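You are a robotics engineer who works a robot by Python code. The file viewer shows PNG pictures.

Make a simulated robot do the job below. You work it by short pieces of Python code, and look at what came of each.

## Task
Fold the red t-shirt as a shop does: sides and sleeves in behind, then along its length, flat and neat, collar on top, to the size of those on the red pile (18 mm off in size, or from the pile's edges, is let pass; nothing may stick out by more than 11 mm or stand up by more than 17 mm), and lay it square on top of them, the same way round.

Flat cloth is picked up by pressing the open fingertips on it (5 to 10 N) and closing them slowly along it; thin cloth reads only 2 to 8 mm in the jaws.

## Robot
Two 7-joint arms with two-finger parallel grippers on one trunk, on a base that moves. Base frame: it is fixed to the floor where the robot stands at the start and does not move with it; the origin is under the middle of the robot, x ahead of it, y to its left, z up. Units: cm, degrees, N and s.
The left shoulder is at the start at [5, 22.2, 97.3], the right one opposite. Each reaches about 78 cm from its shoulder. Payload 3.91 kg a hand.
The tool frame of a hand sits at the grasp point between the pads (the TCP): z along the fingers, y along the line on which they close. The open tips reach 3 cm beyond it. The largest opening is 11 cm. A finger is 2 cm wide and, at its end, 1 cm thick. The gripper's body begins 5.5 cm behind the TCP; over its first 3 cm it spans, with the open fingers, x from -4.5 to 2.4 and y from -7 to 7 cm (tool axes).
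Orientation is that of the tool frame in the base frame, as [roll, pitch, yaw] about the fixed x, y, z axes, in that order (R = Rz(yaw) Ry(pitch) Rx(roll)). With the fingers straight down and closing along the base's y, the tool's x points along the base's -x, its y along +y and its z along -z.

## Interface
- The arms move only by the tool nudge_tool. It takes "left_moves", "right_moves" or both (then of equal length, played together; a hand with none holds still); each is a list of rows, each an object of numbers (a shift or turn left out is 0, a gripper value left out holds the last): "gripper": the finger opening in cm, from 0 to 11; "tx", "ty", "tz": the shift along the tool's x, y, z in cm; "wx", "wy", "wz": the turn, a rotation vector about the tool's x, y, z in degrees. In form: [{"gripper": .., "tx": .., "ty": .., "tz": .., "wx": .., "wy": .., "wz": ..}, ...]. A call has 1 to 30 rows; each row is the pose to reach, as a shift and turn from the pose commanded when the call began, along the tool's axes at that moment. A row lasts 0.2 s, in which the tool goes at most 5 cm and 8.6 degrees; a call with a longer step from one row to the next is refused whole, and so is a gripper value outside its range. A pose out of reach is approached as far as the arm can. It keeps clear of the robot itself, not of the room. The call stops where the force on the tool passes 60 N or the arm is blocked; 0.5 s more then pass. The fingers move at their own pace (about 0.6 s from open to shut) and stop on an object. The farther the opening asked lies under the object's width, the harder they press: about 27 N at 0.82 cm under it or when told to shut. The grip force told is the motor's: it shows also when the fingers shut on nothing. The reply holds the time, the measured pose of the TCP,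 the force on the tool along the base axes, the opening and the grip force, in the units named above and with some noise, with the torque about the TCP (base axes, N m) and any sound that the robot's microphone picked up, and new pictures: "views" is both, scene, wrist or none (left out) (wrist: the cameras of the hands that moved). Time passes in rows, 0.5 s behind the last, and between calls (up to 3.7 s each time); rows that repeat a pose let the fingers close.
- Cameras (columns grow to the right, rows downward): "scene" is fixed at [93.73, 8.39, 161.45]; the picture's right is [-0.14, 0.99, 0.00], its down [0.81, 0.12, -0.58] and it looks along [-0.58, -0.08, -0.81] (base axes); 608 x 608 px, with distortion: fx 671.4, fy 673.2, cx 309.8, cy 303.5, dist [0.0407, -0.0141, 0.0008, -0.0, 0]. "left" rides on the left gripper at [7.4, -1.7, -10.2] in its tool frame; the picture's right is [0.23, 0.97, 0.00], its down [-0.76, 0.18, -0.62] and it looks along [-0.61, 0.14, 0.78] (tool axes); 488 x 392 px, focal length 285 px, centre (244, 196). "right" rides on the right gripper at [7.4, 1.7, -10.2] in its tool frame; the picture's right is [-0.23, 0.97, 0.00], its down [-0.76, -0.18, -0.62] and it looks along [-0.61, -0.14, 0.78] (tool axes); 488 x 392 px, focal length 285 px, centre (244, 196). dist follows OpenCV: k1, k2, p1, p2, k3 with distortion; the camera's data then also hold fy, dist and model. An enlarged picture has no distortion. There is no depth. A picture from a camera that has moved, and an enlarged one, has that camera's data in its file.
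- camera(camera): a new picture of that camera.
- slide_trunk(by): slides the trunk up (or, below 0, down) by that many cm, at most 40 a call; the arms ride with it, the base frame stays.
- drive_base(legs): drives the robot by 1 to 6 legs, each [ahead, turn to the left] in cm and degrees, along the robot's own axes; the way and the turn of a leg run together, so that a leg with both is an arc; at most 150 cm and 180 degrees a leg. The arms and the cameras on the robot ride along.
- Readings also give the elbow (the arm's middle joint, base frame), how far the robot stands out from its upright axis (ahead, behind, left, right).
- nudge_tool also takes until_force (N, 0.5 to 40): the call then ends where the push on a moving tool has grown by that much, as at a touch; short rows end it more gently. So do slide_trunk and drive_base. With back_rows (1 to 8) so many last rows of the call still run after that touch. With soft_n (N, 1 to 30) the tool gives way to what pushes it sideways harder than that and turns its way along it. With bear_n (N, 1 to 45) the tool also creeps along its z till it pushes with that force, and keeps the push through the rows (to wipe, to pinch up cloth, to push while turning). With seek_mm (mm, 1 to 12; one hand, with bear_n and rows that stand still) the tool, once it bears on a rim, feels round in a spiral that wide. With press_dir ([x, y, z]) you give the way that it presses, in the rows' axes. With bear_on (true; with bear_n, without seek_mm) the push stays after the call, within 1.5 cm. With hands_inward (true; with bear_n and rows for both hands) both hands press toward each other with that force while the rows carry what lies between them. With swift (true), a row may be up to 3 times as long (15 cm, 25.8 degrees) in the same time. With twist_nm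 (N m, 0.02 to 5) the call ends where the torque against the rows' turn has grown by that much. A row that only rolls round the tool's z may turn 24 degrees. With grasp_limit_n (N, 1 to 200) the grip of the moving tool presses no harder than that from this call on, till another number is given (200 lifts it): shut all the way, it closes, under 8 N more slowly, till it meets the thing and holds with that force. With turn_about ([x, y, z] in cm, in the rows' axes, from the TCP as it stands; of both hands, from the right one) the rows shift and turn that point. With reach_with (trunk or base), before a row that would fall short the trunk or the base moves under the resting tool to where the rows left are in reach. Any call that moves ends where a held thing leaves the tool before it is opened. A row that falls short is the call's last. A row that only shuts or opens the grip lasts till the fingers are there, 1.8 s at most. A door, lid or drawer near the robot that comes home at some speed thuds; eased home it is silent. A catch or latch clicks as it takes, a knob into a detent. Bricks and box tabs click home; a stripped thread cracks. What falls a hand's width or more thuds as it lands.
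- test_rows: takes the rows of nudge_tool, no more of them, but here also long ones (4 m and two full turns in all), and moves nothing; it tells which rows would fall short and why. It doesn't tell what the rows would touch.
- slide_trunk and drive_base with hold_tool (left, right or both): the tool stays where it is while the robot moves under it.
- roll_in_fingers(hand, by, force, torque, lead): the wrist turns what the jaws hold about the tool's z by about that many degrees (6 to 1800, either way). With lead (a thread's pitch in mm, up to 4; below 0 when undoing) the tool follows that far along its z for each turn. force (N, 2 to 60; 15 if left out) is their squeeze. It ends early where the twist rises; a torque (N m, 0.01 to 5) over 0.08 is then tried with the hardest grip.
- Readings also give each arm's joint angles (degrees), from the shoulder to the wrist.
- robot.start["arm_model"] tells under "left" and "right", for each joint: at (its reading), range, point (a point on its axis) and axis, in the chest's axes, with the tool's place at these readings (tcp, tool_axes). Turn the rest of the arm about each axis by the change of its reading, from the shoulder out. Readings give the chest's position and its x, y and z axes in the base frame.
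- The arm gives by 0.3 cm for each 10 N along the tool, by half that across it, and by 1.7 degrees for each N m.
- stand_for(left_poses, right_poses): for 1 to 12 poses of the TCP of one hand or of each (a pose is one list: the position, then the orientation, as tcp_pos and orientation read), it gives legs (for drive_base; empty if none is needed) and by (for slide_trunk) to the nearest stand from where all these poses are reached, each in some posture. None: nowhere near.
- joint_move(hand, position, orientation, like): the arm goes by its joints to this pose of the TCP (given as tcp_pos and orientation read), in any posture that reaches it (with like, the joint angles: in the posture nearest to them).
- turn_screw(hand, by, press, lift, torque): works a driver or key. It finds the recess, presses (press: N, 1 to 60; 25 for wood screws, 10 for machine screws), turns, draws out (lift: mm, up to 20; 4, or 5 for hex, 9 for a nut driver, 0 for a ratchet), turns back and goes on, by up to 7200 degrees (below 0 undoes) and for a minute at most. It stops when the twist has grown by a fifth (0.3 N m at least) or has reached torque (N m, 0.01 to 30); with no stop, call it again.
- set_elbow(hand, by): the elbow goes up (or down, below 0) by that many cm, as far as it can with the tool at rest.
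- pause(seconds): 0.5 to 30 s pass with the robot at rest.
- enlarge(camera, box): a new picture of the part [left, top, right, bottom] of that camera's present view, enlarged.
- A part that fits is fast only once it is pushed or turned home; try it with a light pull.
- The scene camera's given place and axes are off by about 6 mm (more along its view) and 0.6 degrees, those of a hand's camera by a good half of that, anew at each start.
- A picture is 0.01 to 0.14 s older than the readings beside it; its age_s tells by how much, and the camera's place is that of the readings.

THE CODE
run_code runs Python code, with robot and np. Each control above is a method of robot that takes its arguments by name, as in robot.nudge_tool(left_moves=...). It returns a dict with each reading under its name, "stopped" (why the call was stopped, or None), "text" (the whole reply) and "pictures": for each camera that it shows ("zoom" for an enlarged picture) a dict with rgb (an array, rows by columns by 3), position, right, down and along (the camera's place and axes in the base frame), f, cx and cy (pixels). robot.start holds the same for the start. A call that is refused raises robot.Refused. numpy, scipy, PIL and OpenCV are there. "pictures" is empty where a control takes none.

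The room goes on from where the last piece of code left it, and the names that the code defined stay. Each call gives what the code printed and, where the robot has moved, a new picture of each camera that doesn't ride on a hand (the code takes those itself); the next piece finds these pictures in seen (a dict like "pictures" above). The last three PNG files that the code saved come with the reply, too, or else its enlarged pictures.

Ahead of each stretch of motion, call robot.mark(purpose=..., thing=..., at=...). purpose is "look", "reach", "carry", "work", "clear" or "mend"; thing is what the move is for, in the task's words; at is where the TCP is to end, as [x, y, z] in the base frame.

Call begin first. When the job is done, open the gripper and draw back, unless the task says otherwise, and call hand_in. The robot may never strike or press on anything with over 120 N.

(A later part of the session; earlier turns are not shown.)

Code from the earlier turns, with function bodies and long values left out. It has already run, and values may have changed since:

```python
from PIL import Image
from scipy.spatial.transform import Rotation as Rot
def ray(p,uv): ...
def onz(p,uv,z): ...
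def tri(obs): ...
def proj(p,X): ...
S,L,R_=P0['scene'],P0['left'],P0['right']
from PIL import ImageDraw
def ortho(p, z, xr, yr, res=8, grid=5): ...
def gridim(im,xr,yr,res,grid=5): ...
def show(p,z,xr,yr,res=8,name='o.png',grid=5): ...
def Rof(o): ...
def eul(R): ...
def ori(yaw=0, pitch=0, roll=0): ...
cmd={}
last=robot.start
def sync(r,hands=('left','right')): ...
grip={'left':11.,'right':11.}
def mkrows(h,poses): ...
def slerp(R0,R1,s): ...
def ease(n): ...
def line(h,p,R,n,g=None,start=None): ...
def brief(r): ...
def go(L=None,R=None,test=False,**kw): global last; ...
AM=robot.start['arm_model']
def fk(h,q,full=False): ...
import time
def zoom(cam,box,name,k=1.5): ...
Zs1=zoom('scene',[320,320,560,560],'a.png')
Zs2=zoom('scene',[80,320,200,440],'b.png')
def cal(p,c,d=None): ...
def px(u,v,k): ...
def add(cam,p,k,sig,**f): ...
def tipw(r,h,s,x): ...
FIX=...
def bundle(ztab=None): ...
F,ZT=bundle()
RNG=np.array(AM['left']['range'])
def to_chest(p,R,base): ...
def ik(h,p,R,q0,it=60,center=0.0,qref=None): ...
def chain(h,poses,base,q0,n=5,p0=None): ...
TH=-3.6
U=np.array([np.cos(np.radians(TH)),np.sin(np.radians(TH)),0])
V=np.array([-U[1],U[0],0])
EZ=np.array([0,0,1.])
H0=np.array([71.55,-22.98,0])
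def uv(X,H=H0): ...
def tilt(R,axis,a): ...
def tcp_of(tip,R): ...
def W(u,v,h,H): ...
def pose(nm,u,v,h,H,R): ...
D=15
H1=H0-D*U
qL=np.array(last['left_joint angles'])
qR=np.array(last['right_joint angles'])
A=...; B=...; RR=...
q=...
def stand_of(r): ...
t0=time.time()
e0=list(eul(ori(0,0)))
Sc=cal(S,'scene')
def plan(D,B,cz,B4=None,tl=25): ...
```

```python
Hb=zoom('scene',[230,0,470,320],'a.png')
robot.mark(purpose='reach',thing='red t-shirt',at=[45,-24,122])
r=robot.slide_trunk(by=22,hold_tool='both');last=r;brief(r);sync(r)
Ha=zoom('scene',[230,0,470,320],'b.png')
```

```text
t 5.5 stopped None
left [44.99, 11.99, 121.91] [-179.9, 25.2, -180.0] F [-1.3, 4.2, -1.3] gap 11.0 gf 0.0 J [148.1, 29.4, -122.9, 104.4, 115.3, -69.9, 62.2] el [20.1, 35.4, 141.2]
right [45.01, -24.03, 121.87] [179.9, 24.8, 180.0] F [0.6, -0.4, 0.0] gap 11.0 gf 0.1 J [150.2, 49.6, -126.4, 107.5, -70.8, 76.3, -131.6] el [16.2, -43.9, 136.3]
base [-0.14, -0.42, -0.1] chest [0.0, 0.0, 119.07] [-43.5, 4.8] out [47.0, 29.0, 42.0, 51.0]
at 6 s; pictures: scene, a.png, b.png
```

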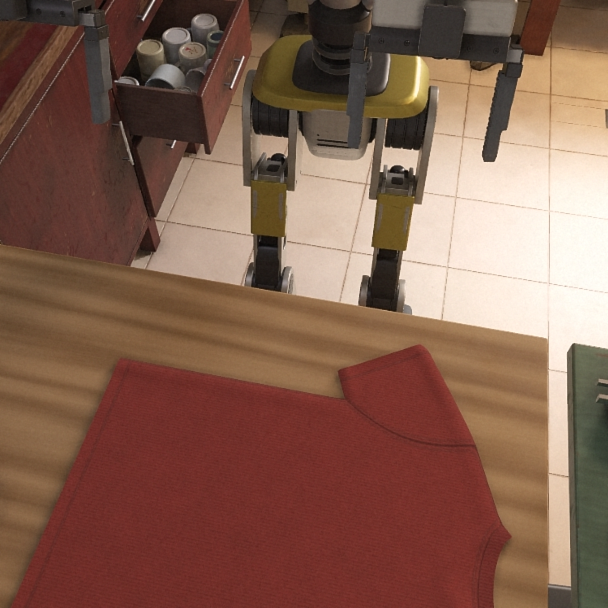

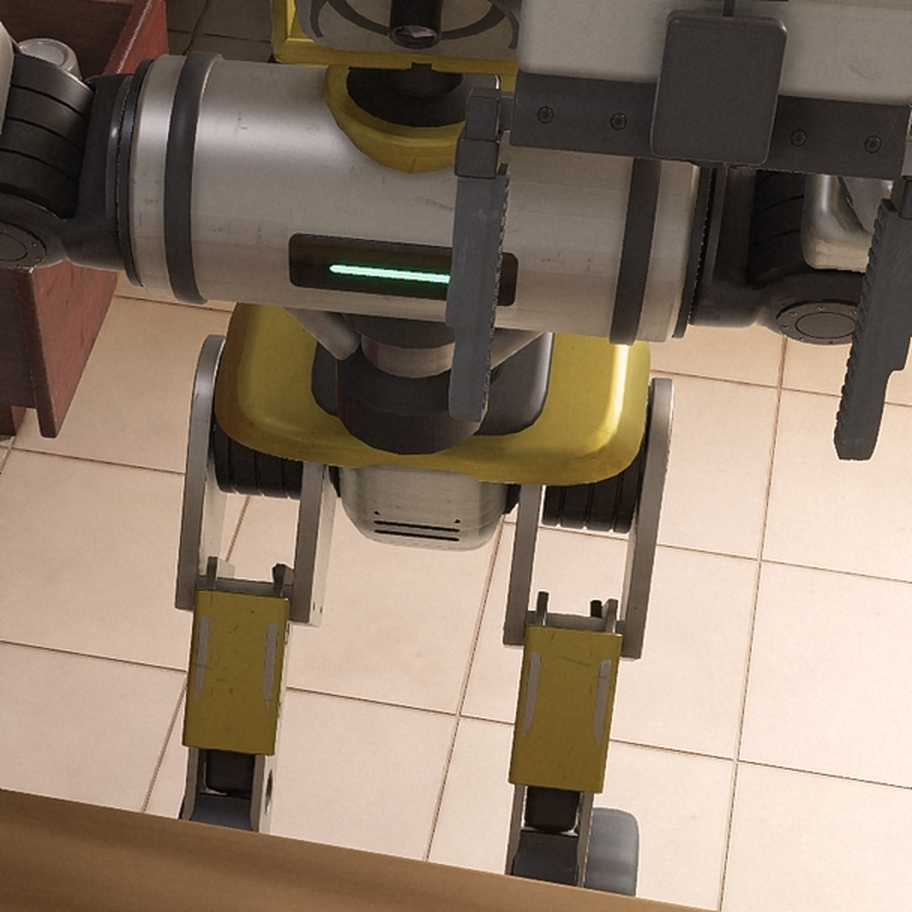

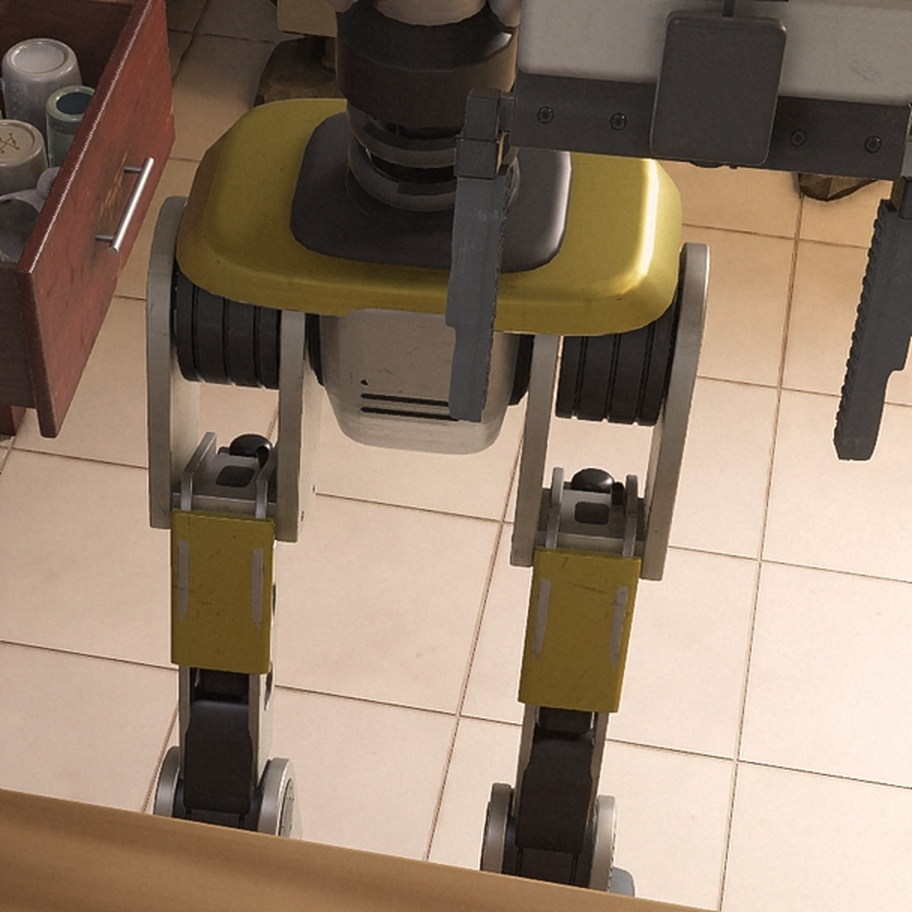

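```python
a=cal(Hb,'scene');b=cal(Ha,'scene');a2=dict(a);a2['position']=a['position']+[0,0,119.07-97.24]
for n,p,q in [('vent',(377,513),(363,383)),('slot',(375,533),(362,408)),('motorL',(221,485),(183,372)),('motorR',(630,528),(655,420)),('hipfront',(560,484),(565,334)),('hipfrontR',(320,463),(305,310))]:
    print(n,tri([(a2,px(*p,1.5)),(b,px(*q,1.5))]))
# symmetric pairs
def sym(p,uL,uR):
    m=dict(p);M=np.array([1,-1,1]);
    for k in('position','right','down','along'): m[k]=np.array(p[k])*M
    return tri([(p,px(*uL,1.5)),(m,px(*uR,1.5))])
print('thigh end',sym(b,(662,578),(151,526)),'cover top',sym(b,(641,559),(172,512)),'cover bot',sym(b,(618,711),(172,663)),'knee',sym(b,(603,797),(172,747)))
print('before: thigh end',sym(a,(641,658),(176,606)),'cover bot',sym(a,(602,792),(185,745)))
for n,q in [('drawer front bottom',(50,436)),('drawer top',(22,268)),('handle',(115,250))]:
    print(n,[onz(b,px(*q,1.5),zz).round(0) for zz in (40,50,60)])
```

```text
vent (array([-85.71, -13.36,   5.52]), [1.03, 1.03])
slot (array([-88.38, -13.83,  -0.79]), [0.99, 0.99])
motorL (array([-100.2 ,  -38.04,   -7.42]), [2.06, 2.06])
motorR (array([-122.59,   22.79,  -28.27]), [0.45, 0.45])
hipfront (array([-74.19,   9.65,  24.83]), [0.76, 0.76])
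hipfrontR (array([-69.46, -17.87,  28.64]), [0.72, 0.72])
thigh end (array([ 4.28, 16.9 , 69.68]), [0.07, 0.07]) cover top (array([ 4.44, 15.33, 71.34]), [0.07, 0.07]) cover bot (array([ 8.13, 15.37, 60.53]), [0.06, 0.06]) knee (array([11.08, 15.2 , 54.83]), [0.01, 0.01])
before: thigh end (array([-2.000e-02,  1.692e+01,  5.717e+01]), [0.04, 0.04]) cover bot (array([ 6.84, 15.4 , 49.87]), [0.04, 0.04])
drawer front bottom [array([-34., -37.,  40.]), array([-24., -33.,  50.]), array([-13., -29.,  60.])]
drawer top [array([-58., -45.,  40.]), array([-45., -40.,  50.]), array([-33., -36.,  60.])]
handle [array([-62., -36.,  40.]), array([-49., -33.,  50.]), array([-36., -29.,  60.])]
at 6 s; pictures: none, as the robot has not moved
```

```python
print('motor',sym(b,(655,420),(183,372)),'thigh top',sym(b,(708,246),(160,200)),'vent',sym(b,(450,419),(362,408)))
for zz in (75,80,85,90,95):
    print(zz,'hip front',onz(b,px(430,322,1.5),zz).round(1),'hip side',onz(b,px(682,240,1.5),zz).round(1),onz(b,px(178,240,1.5),zz).round(1),'hip back',onz(b,px(300,98,1.5),zz).round(1),'waist front',onz(b,px(425,210,1.5),zz).round(1))
Hc=zoom('scene',[230,220,440,330],'a.png')
```

```text
motor (array([-0.1 , 14.97, 79.1 ]), [0.04, 0.04]) thigh top (array([-4.34, 16.56, 88.85]), [0.12, 0.12]) vent (array([ 6.35,  2.63, 83.32]), [0.06, 0.06])
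75 hip front [-12.3  -0.4  75. ] hip side [-23.7  16.2  75. ] [-18.5 -19.2  75. ] hip back [-36.7 -13.3  75. ] waist front [-24.5  -2.2  75. ]
80 hip front [-6.2  0.1 80. ] hip side [-16.9  15.8  80. ] [-12.  -17.6  80. ] hip back [-29.2 -12.   80. ] waist front [-17.6  -1.6  80. ]
85 hip front [-0.   0.6 85. ] hip side [-10.1  15.4  85. ] [ -5.5 -15.9  85. ] hip back [-21.6 -10.7  85. ] waist front [-10.8  -1.   85. ]
90 hip front [ 6.1  1.1 90. ] hip side [-3.3 14.9 90. ] [  1.  -14.3  90. ] hip back [-14.   -9.5  90. ] waist front [-3.9 -0.3 90. ]
95 hip front [12.3  1.7 95. ] hip side [ 3.5 14.5 95. ] [  7.5 -12.7  95. ] hip back [-6.5 -8.2 95. ] waist front [ 2.9  0.3 95. ]
at 6 s; pictures: a.png
```

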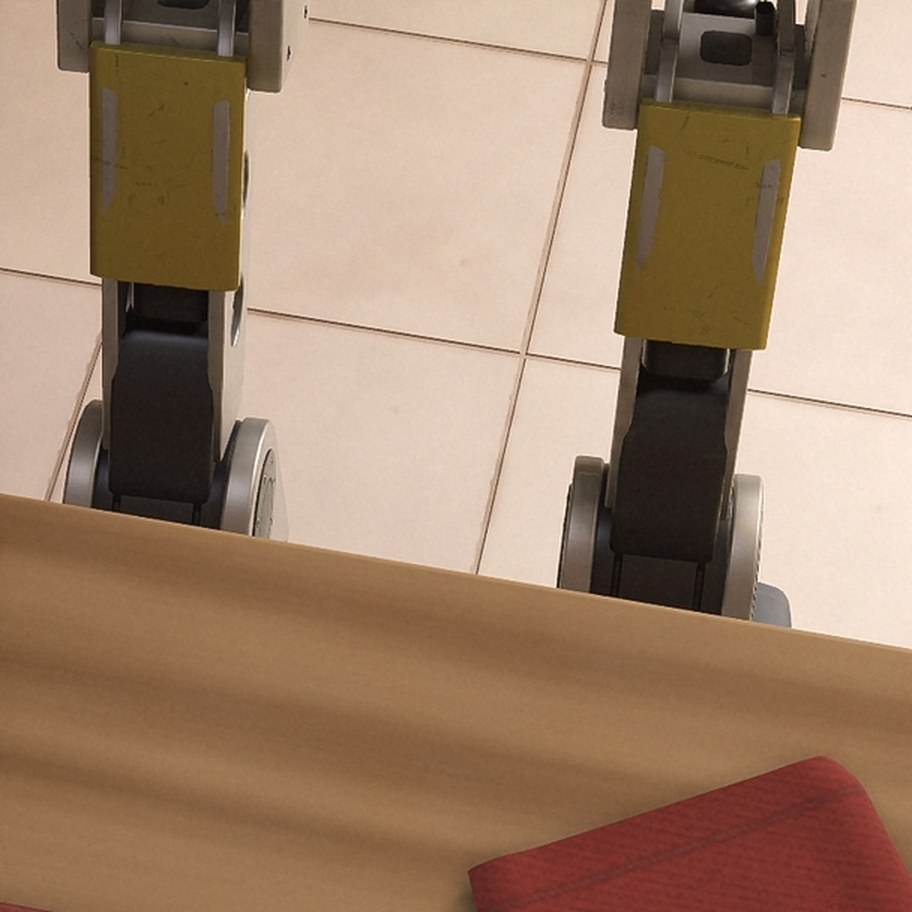

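```python
RX=ori(-90+TH)
gL=tcp_of(W(-25.3,37.3,1.5,H0),RX);gR=tcp_of(W(-16.0,2.5,1.5,H0),RX)
def approach(h,p,R,n,g,lead=1.0):
    p0,R0=cmd[h];p=np.array(p);out=[];g0=grip[h]
    for s in ease(n):
        a=min(1,s*lead);a2=1-(1-s)**1.5
        q=p0+(p-p0)*a2;q[2]=p0[2]+(p[2]-p0[2])*s
        out.append((q,slerp(R0,R,a),g0+(g-g0)*min(1,s*1.6)))
    return out
Lp=approach('left',gL,RX,16,3.6);Rp=approach('right',gR,RX,16,3.6)
t=go(Lp,Rp,test=True)
if 'every row' in t['text']:
    robot.mark(purpose='reach',thing='red t-shirt (near sleeve and hem corner)',at=[float(x) for x in gL])
    r=go(Lp,Rp,views='wrist')
    for c in ('left','right'): Image.fromarray(r['pictures'][c]['rgb']).resize((976,784),Image.LANCZOS).save(c+'.png')
```

```text
every row is in reach
t 9.2 stopped None
left [48.59, 15.91, 90.48] [-179.8, 0.1, 86.5] F [-0.6, 3.3, -0.3] gap 3.62 gf 0.1 J [99.6, 29.0, -123.4, 87.2, 101.3, -62.1, -40.8] el [31.6, 35.2, 122.6]
right [55.83, -19.47, 90.57] [179.8, -0.1, 86.4] F [-2.2, -0.6, 1.1] gap 3.62 gf 0.0 J [96.5, 23.6, -124.6, 64.1, -69.0, 64.4, -52.5] el [32.9, -32.6, 121.3]
base [-0.14, -0.42, -0.1] chest [-0.0, -0.0, 119.24] [-43.5, 4.8] out [62.0, 29.0, 43.0, 40.0]
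at 9 s; pictures: scene, left.png, right.png
```

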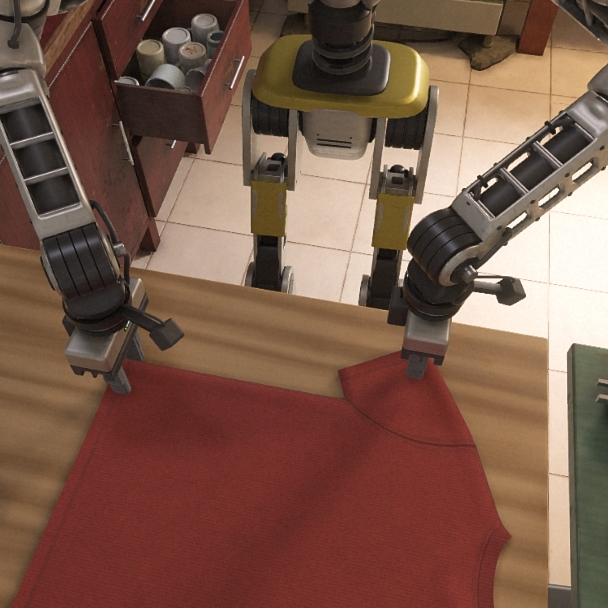

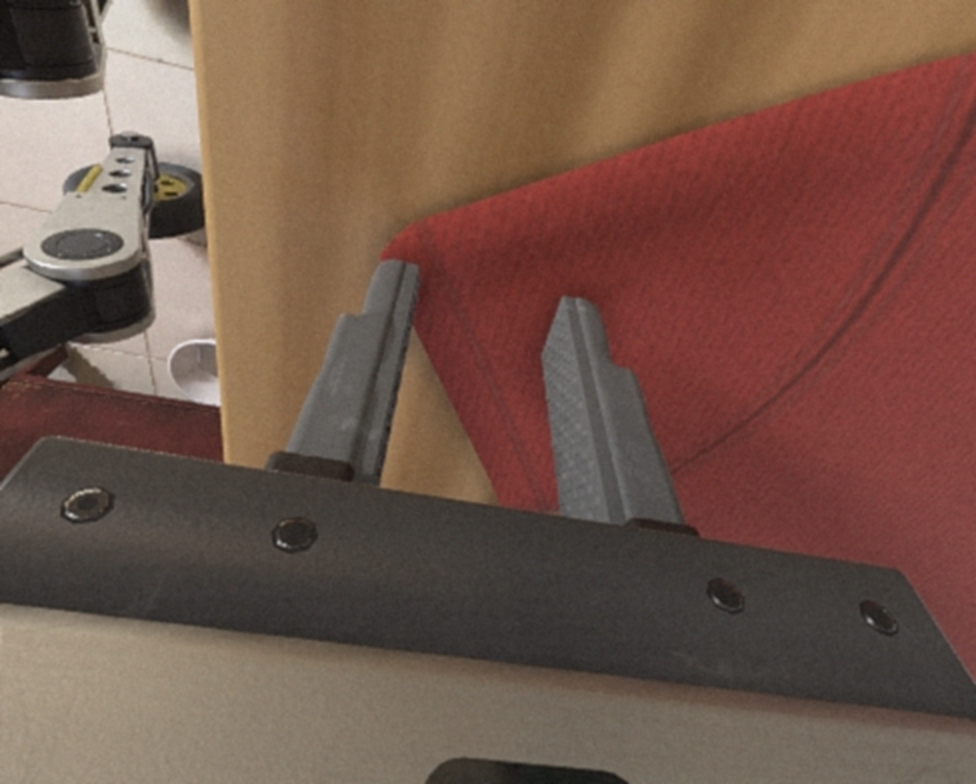

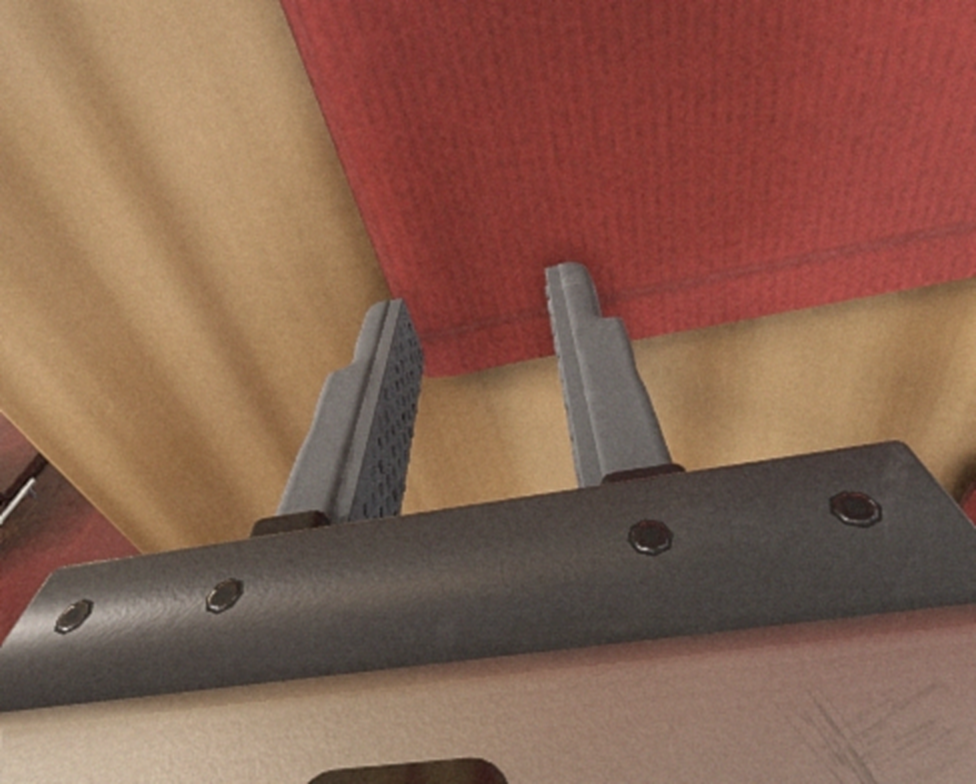

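```python
def foot(h,r=None,z=None,name=None,pic=None,half=7,res=50,zc=None):
    r=r or last;p=cal(pic or r['pictures'][h],h);c=np.array(r[h+'_tcp_pos']);Rr=Rof(r[h+'_orientation']);g=r[h+'_finger_gap']
    z=ZT+.3 if z is None else z
    c0=c+Rr.apply([0,0,3]);xr=(round(c0[0])-half,round(c0[0])+half);yr=(round(c0[1])-half,round(c0[1])+half)
    I=gridim(ortho(p,z,xr,yr,res),xr,yr,res,1);Dr=ImageDraw.Draw(I)
    for s in(-1,1):
        pts=[c+Rr.apply([x,s*y,3]) for x,y in((-1,g/2),(1,g/2),(1,g/2+1),(-1,g/2+1),(-1,g/2))]
        Dr.line([((yr[1]-q[1])*res,(xr[1]-q[0])*res) for q in pts],fill=(0,255,0),width=2)
    if name: I.save(name)
    return I
def side(*ims,name='a.png'):
    w=sum(i.size[0] for i in ims);h=max(i.size[1] for i in ims);O=Image.new('RGB',(w,h));x=0
    for i in ims: O.paste(i,(x,0));x+=i.size[0]
    O.save(name)
side(foot('left'),foot('right'))
P2=last['pictures']
for h in('left','right'):
    print(h,[ (proj(cal(P2[h],h),tipw(last,h,s,x))[0]*2+.5).round(0) for s in(-1,1) for x in(-1,1)])
print(tri([(cal(P2['right'],'right'),px(425,376,2)),(cal(Zs2,'scene'),px(308,285,1.5))]),tri([(cal(P2['left'],'left'),px(386,246,2)),(cal(Zs1,'scene'),px(385,95,1.5))]))
```

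```text
left [array([422., 327.]), array([434., 261.]), array([549., 351.]), array([570., 290.])]
right [array([431., 347.]), array([409., 284.]), array([560., 322.]), array([548., 255.])]
(array([ 53.23, -21.83,  86.45]), [0.19, 0.19]) (array([45.46, 16.53, 85.93]), [0.06, 0.06])
at 9 s; pictures: a.png
```

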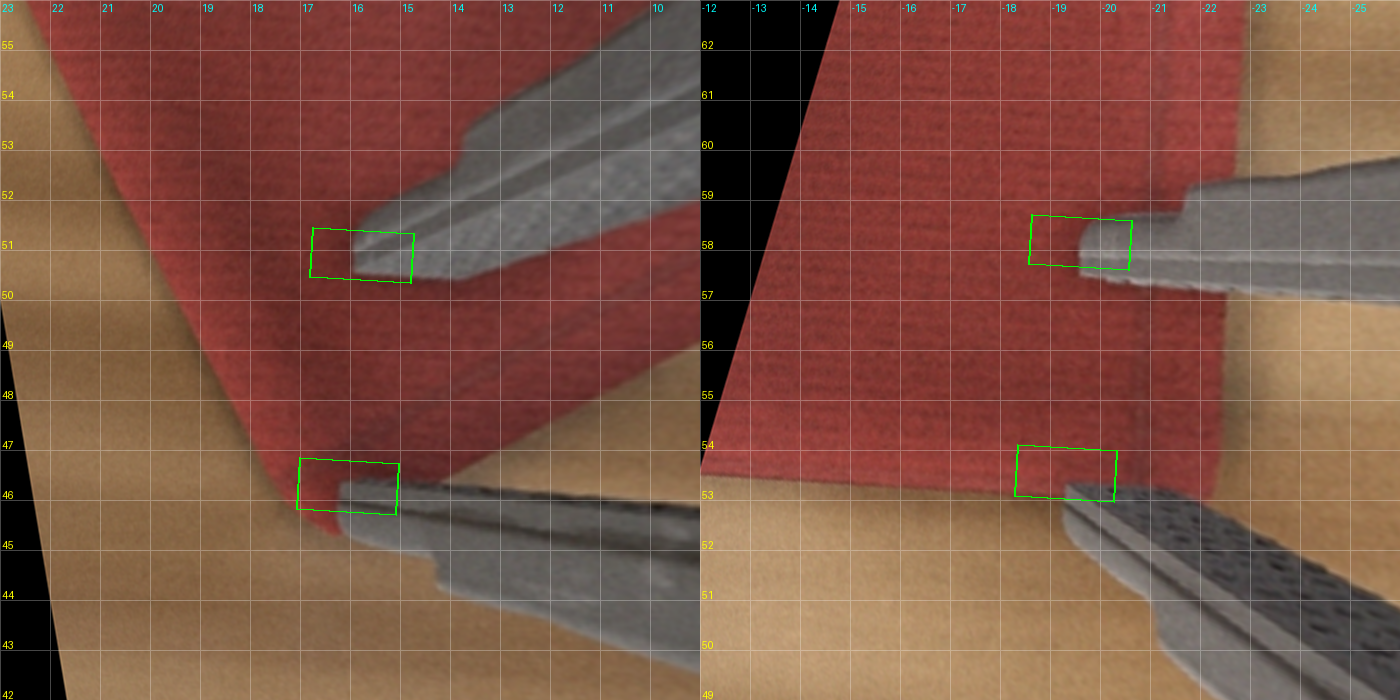

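```python
FIX+=[('left',P2['left'],px(418,263,2),tipw(last,'left',-1,1),2),('left',P2['left'],px(560,297,2),tipw(last,'left',1,1),2),('left',P2['left'],px(543,355,2),tipw(last,'left',1,-1),2),
      ('right',P2['right'],px(403,299,2),tipw(last,'right',-1,1),2),('right',P2['right'],px(546,268,2),tipw(last,'right',1,1),2),('right',P2['right'],px(424,356,2),tipw(last,'right',-1,-1),2.5)]
add('right',P2['right'],2,2,hemN=(425,376));add('left',P2['left'],2,3,tipN=(388,244))
def pinch_rows(h,down,shift0=(0,0,0),shift=(0,0,0),hold=5,step=.4):
    p,R=cmd[h];g=grip[h];p1=p+np.array(shift0)+R.apply([0,0,down]);rows=[(p+(p1-p)*.6,R,g),(p1,R,g)]+[(p1,R,g)]*hold
    n=int(np.ceil(g/step))
    for i in range(1,n+1): rows.append((p1+np.array(shift)*i/n,R,max(0,g*(1-i/n))))
    rows.append(rows[-1]);return rows
def wr(r=None,k=2):
    r=r or last
    for c in ('left','right'):
        if c in r['pictures']: Image.fromarray(r['pictures'][c]['rgb']).resize((488*k,392*k),Image.LANCZOS).save(c+'.png')
robot.mark(purpose='reach',thing='red t-shirt (near sleeve and hem corner)',at=[float(x) for x in gL-1.3*EZ])
r=go(pinch_rows('left',.8),pinch_rows('right',.8,shift0=-.2*U),bear_n=7,views='wrist');print(r['text']);wr()
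```

```text
t 17.7 stopped None
left [48.59, 15.89, 89.19] [-179.8, 0.1, 86.4] F [0.4, 3.0, 7.0] gap 0.41 gf 6.3 J [97.6, 28.6, -123.3, 86.0, 100.2, -61.3, -40.8] el [31.8, 35.0, 121.7]
right [55.64, -19.47, 89.22] [179.3, -0.1, 86.3] F [-1.1, -1.5, 6.8] gap 0.38 gf 26.9 J [95.1, 23.5, -124.9, 64.2, -70.2, 62.6, -51.8] el [32.9, -32.6, 120.6]
base [-0.14, -0.42, -0.1] chest [-0.08, -0.0, 119.24] [-43.5, 4.8] out [61.0, 29.0, 42.0, 40.0]
time: 17.7
left_tcp_pos: [48.59, 15.89, 89.19]
left_orientation: [-179.8, 0.1, 86.4]
left_ft_force: [0.4, 3.0, 7.0]
left_mean force: [0.46, 3.04, 7.04]
left_wrist_torque: [-0.4, 0.01, 0.1]
left_finger_gap: 0.41
left_gripper_force: 6.3
left_joint angles: [97.6, 28.6, -123.3, 86.0, 100.2, -61.3, -40.8]
left_elbow: [31.8, 35.0, 121.7]
right_tcp_pos: [55.64, -19.47, 89.22]
right_orientation: [179.3, -0.1, 86.3]
right_ft_force: [-1.1, -1.5, 6.8]
right_mean force: [-1.87, -1.09, 6.15]
right_wrist_torque: [0.21, -0.37, -0.09]
right_finger_gap: 0.38
right_gripper_force: 26.9
right_joint angles: [95.1, 23.5, -124.9, 64.2, -70.2, 62.6, -51.8]
right_elbow: [32.9, -32.6, 120.6]
left joints allow a turn about the tool's z of: [130.0, -220.0]
right joints allow a turn about the tool's z of: [230.0, -120.0]
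trunk travel left (down, up): [-43.5, 4.8]
robot x, y, heading: [-0.14, -0.42, -0.1]
stands out: [61.0, 29.0, 42.0, 40.0]
chest position: [-0.08, -0.0, 119.24]
chest axes: [[1.0, 0.0, 0.0009], [0.0, 1.0, 0.0], [-0.0009, 0.0, 1.0]]
at 18 s; pictures: scene, left.png, right.png
```

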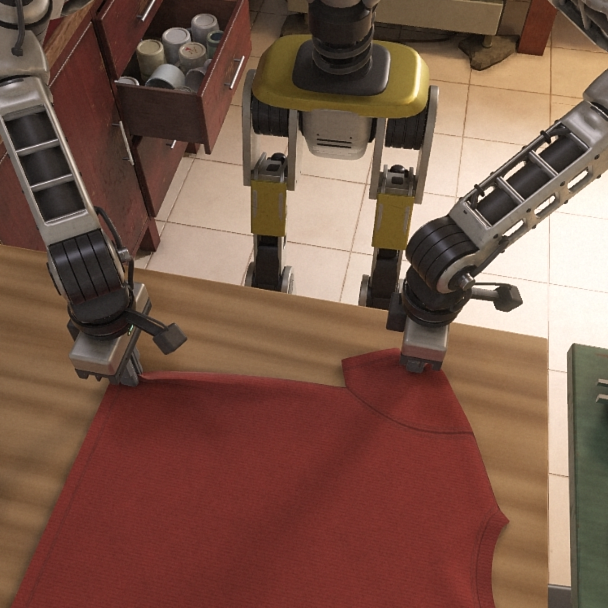

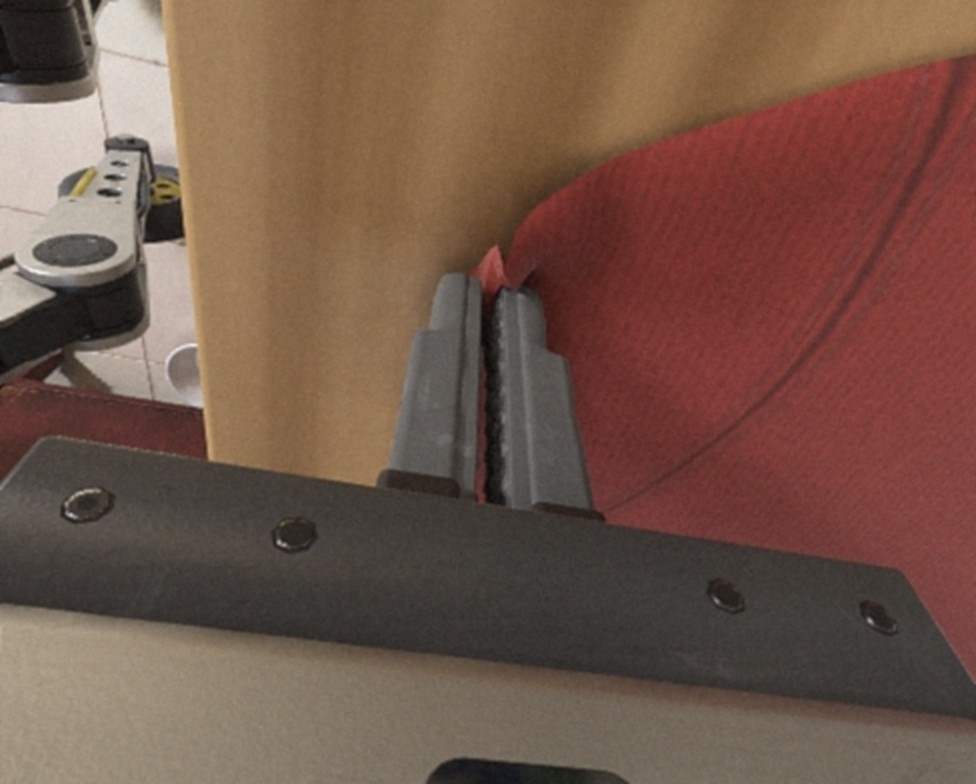

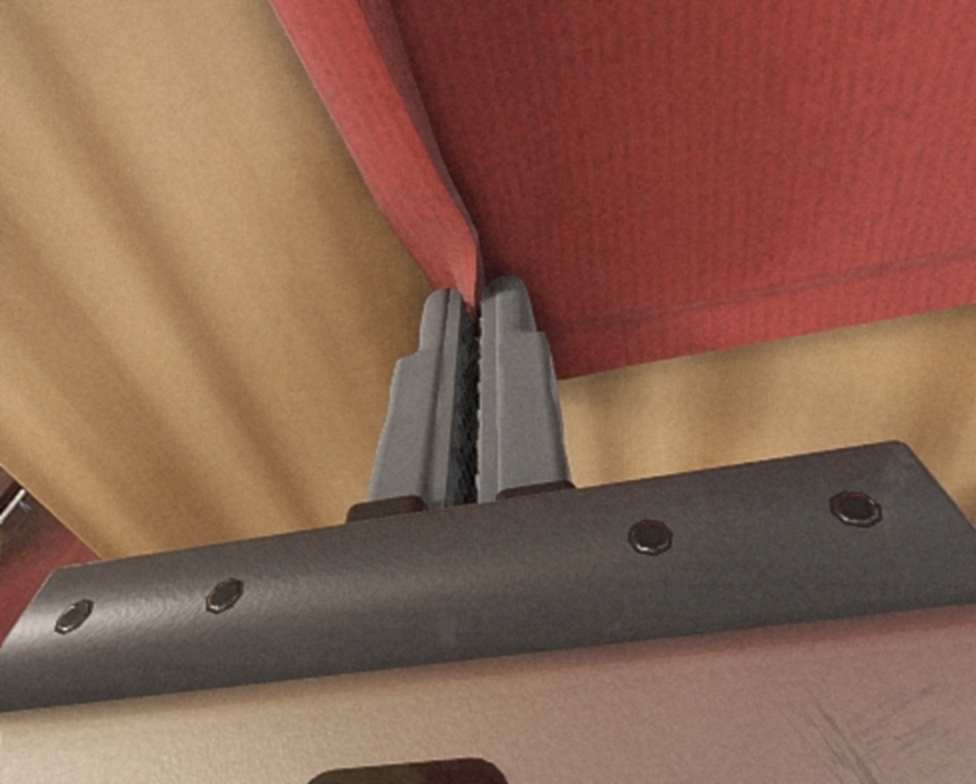

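```python
ZT=86.0
def drag_rows(h,d,up,n):
    p,R=cmd[h];R=RX;out=[]
    for i,s in enumerate(ease(n)):
        out.append((p+np.array(d)*s+EZ*up*min(1,(i+1)/2.5),R,0))
    return out
Lp=[(cmd['left'][0]+.7*EZ,RX,0)]+drag_rows('left',-12.4*U,2.2,9);Rp=[(cmd['right'][0]+.7*EZ,RX,0)]+drag_rows('right',-12.4*U,1.6,9)
t=go(Lp,Rp,test=True)
if 'every row' in t['text']:
    robot.mark(purpose='work',thing='red t-shirt (draw it within reach)',at=[float(x) for x in Lp[-1][0]])
    r=go(Lp,Rp,views='wrist');wr()
```

```text
every row is in reach
t 20.2 stopped None
left [36.14, 16.69, 91.08] [180.0, -0.2, 86.4] F [1.7, 0.8, -1.5] gap 0.41 gf 6.1 J [103.4, 41.8, -125.2, 119.6, 85.9, -62.6, -17.8] el [27.9, 40.8, 123.5]
right [43.3, -18.71, 90.57] [-179.5, 0.2, 86.2] F [-2.3, 0.3, 1.6] gap 0.38 gf 27.0 J [101.4, 39.0, -124.1, 102.4, -86.0, 62.5, -26.6] el [28.9, -39.7, 123.0]
base [-0.14, -0.42, -0.1] chest [0.01, -0.0, 119.26] [-43.5, 4.8] out [49.0, 29.0, 48.0, 47.0]
at 20 s; pictures: scene, left.png, right.png
```

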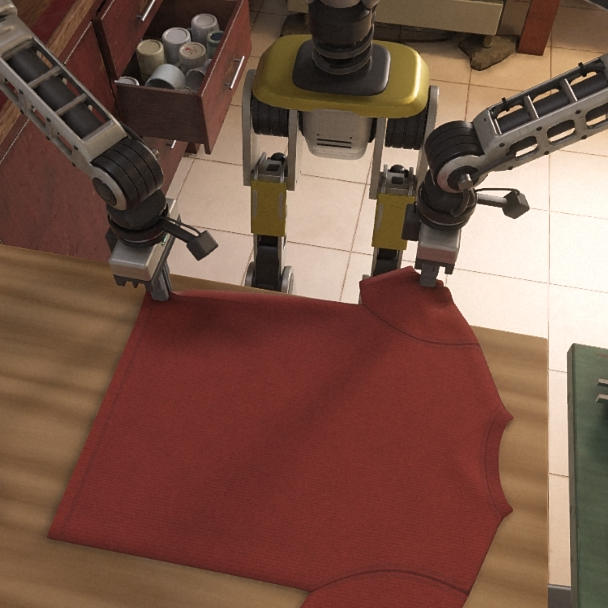

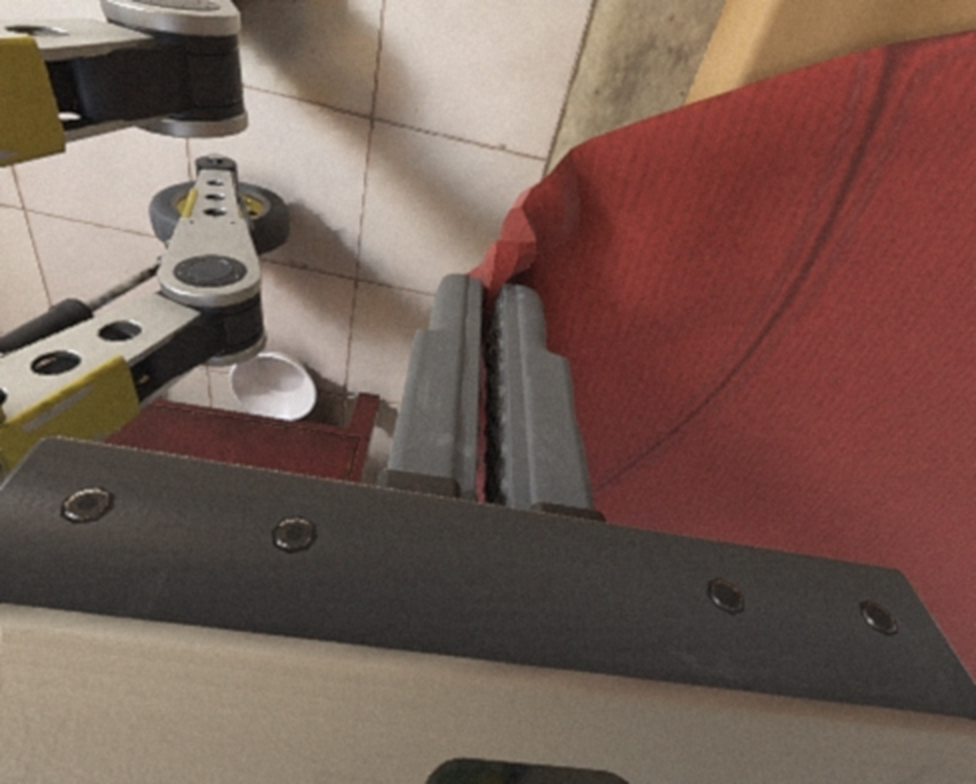

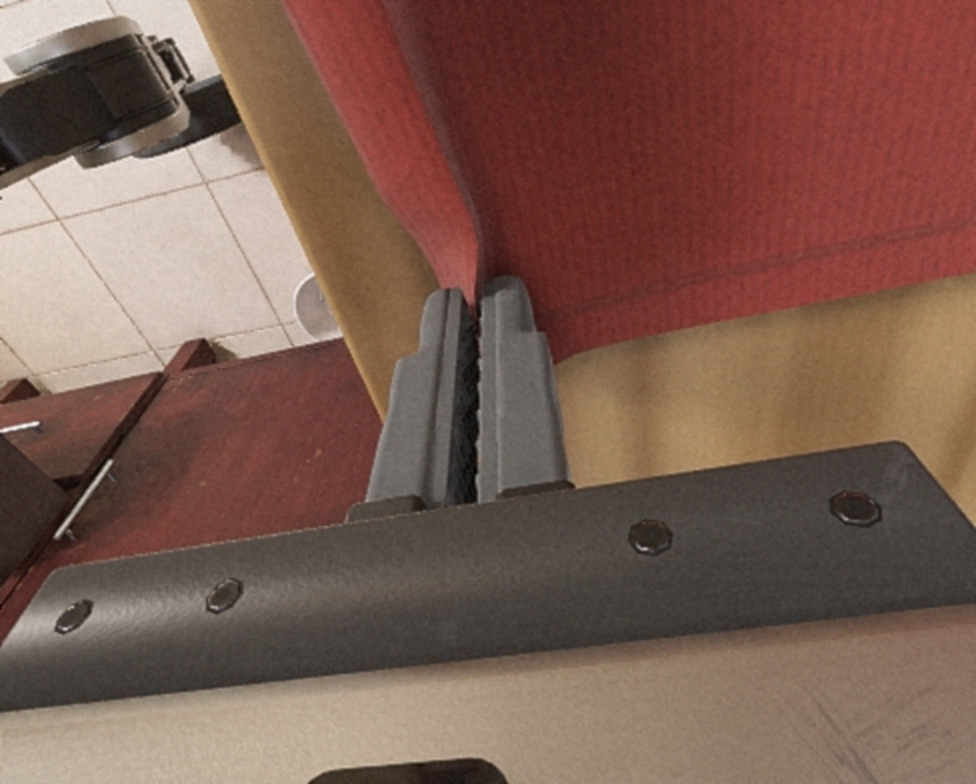

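```python
F,_=bundle(86.0)
P3=last['pictures'];l3,r3=cal(P3['left'],'left'),cal(P3['right'],'right')
print('bowl',tri([(l3,px(272,385,2)),(r3,px(322,305,2))]),[onz(l3,px(*q,2),6).round(0) for q in((230,378),(315,395),(272,352),(285,420))])
print('right wheel',[onz(l3,px(*q,2),zz).round(0) for q,zz in(((150,212),9),((288,222),9),((215,186),9))],'knee',onz(l3,px(262,310,2),50).round(0))
print('cab foot',onz(r3,px(215,363,2),0).round(0),'cab bottom',onz(r3,px(345,340,2),10).round(0))
def scene():
    return cal(robot.camera(camera='scene')['pictures']['scene'],'scene')
def szoom(box): return cal(robot.enlarge(camera='scene',box=box)['pictures']['zoom'],'scene')
Sz=szoom([20,80,548,608]);show(Sz,86.3,(34,84),(-30,34),16,'a.png',2)
```

```text
scene [-0.25  0.2  -0.15  0.1   0.22 -0.06]
left [-0.1  -0.33  0.07  0.22 -0.15 -0.2 ]
right [-0.12  0.09 -0.11  0.12 -0.33 -0.18]
ztab 85.98 0.05 cost 11.830950086349002 109
bowl (array([  2.63, -51.67,  11.9 ]), [0.84, 0.84]) [array([ -7., -56.,   6.]), array([ 10., -57.,   6.]), array([  2., -47.,   6.]), array([  4., -66.,   6.])]
right wheel [array([-15., -20.,   9.]), array([  8., -18.,   9.]), array([ -4., -13.,   9.])] knee [17. -9. 50.]
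cab foot [-33. -64.   0.] cab bottom [  1. -61.  10.]
at 21 s; pictures: a.png
```

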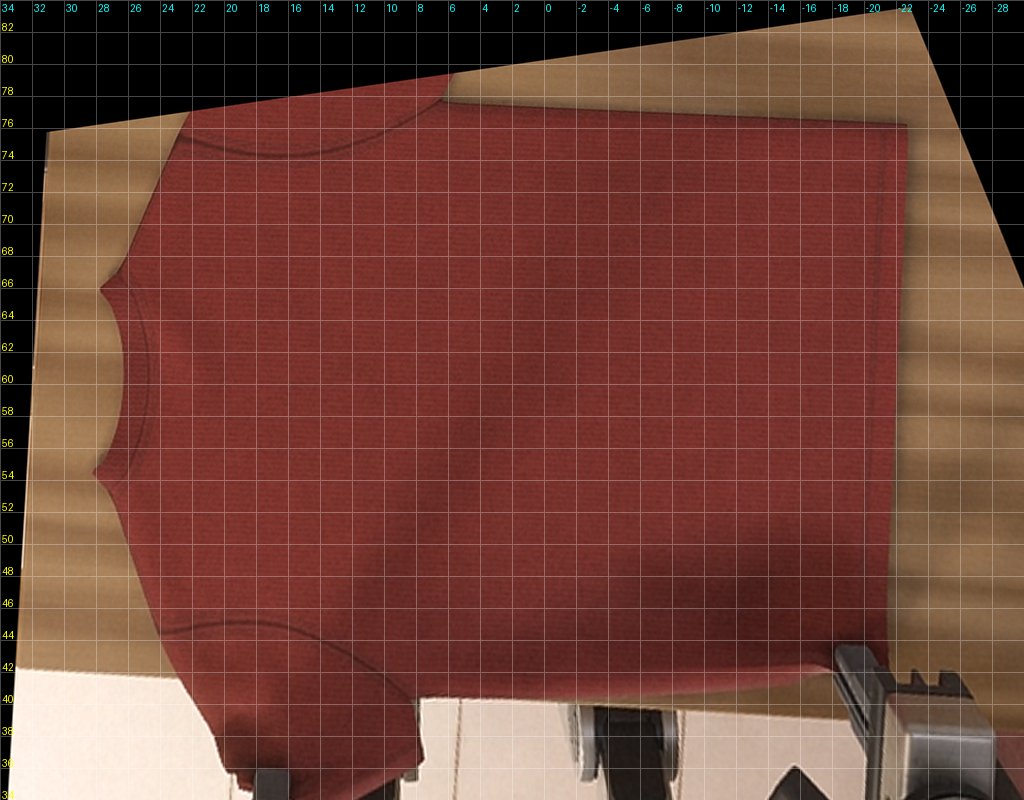

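```python
sync(last)
TH=-2.6;U=np.array([np.cos(np.radians(TH)),np.sin(np.radians(TH)),0]);V=np.array([-U[1],U[0],0]);H1=np.array([57.9,-21.93,0])
RX=ori(-90+TH)
def tipnow(h): return cmd[h][0]+cmd[h][1].apply([0,0,3])
for h in('left','right'): print(uv(tipnow(h),H1),tipnow(h)[2]-ZT)
def arc1(h,Rad,v,ph0,ph1,n,E=-9.75,k=.92):
    out=[];t0=tipnow(h)
    def pt(ph):
        a=np.radians(ph);return W(E-Rad*np.cos(a),v,.4+.6*ph/180+k*Rad*np.sin(a),H1)
    off=t0-pt(ph0)
    for s in ease(n):
        out.append((tcp_of(pt(ph0+(ph1-ph0)*s)+off*max(0,1-3*s),RX),RX,0))
    return out
Lp=arc1('left',14.0,37.6,8,118,10);Rp=arc1('right',5.2,2.55,15,118,10)
print(Lp[-1][0],Rp[-1][0])
t=go(Lp,Rp,test=True)
if 'every row' in t['text']:
    robot.mark(purpose='work',thing='red t-shirt (fold the near side and sleeve in)',at=[float(x) for x in Lp[-1][0]])
    r=go(Lp,Rp,views='wrist');wr()
```

```text
[-23.48933544  37.60361514] 2.0800182770266247
[-14.75743231   2.54446461] 1.5701325071381689
[ 56.43152114  15.7754297  101.16569833] [ 50.71445159 -19.0510784   94.01735462]
every row is in reach
t 22.9 stopped None
left [56.51, 15.76, 101.15] [-179.8, -0.2, 87.5] F [-0.3, 2.1, 0.3] gap 0.41 gf 6.8 J [103.0, 21.5, -113.6, 63.2, 109.5, -79.6, -55.2] el [32.8, 31.4, 124.9]
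right [50.75, -19.03, 93.96] [179.9, 0.1, 87.9] F [-2.5, 1.6, 2.3] gap 0.36 gf 26.7 J [100.8, 33.2, -119.0, 83.9, -77.9, 68.5, -41.8] el [30.6, -37.0, 123.1]
base [-0.14, -0.42, -0.1] chest [0.02, -0.0, 119.25] [-43.5, 4.8] out [62.0, 29.0, 39.0, 44.0]
at 23 s; pictures: scene, left.png, right.png
```

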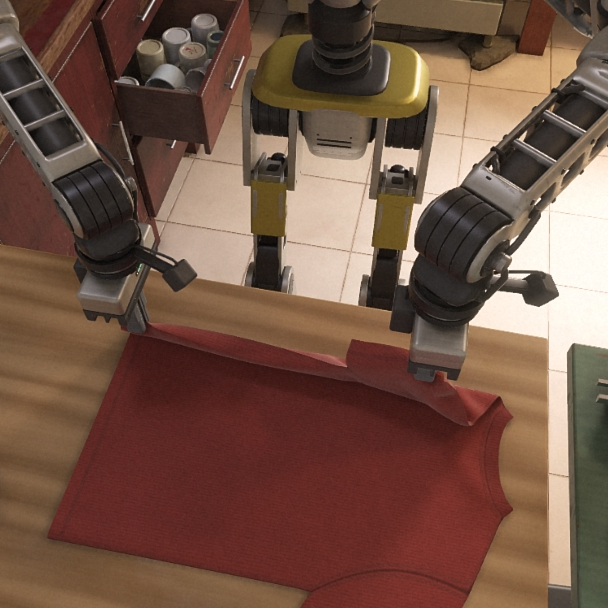

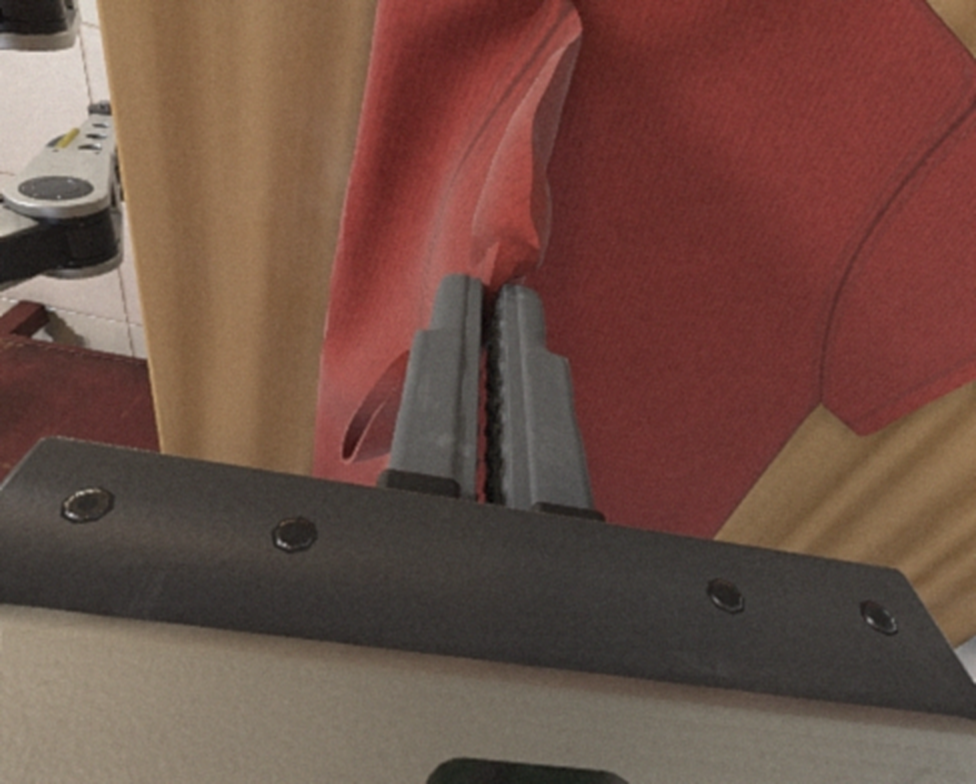

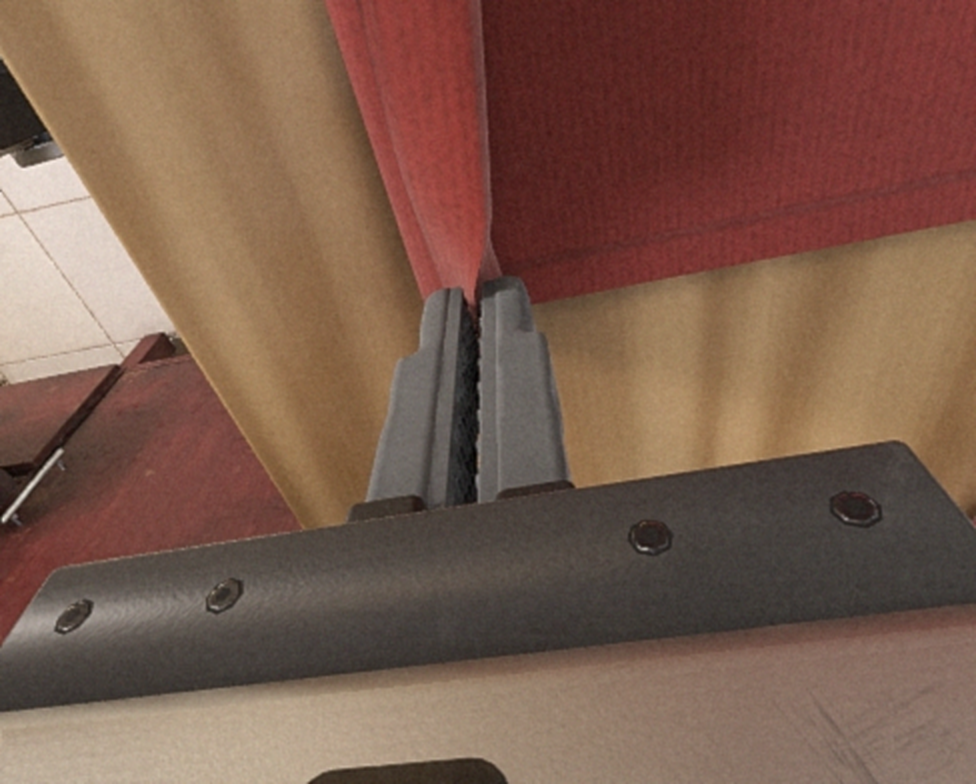

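```python
_=zoom('scene',[100,270,330,420],'a.png');_=zoom('scene',[320,280,530,460],'b.png');_=zoom('left',[130,0,330,250],'c.png',2)
```

```text
at 23 s; pictures: a.png, b.png, c.png
```

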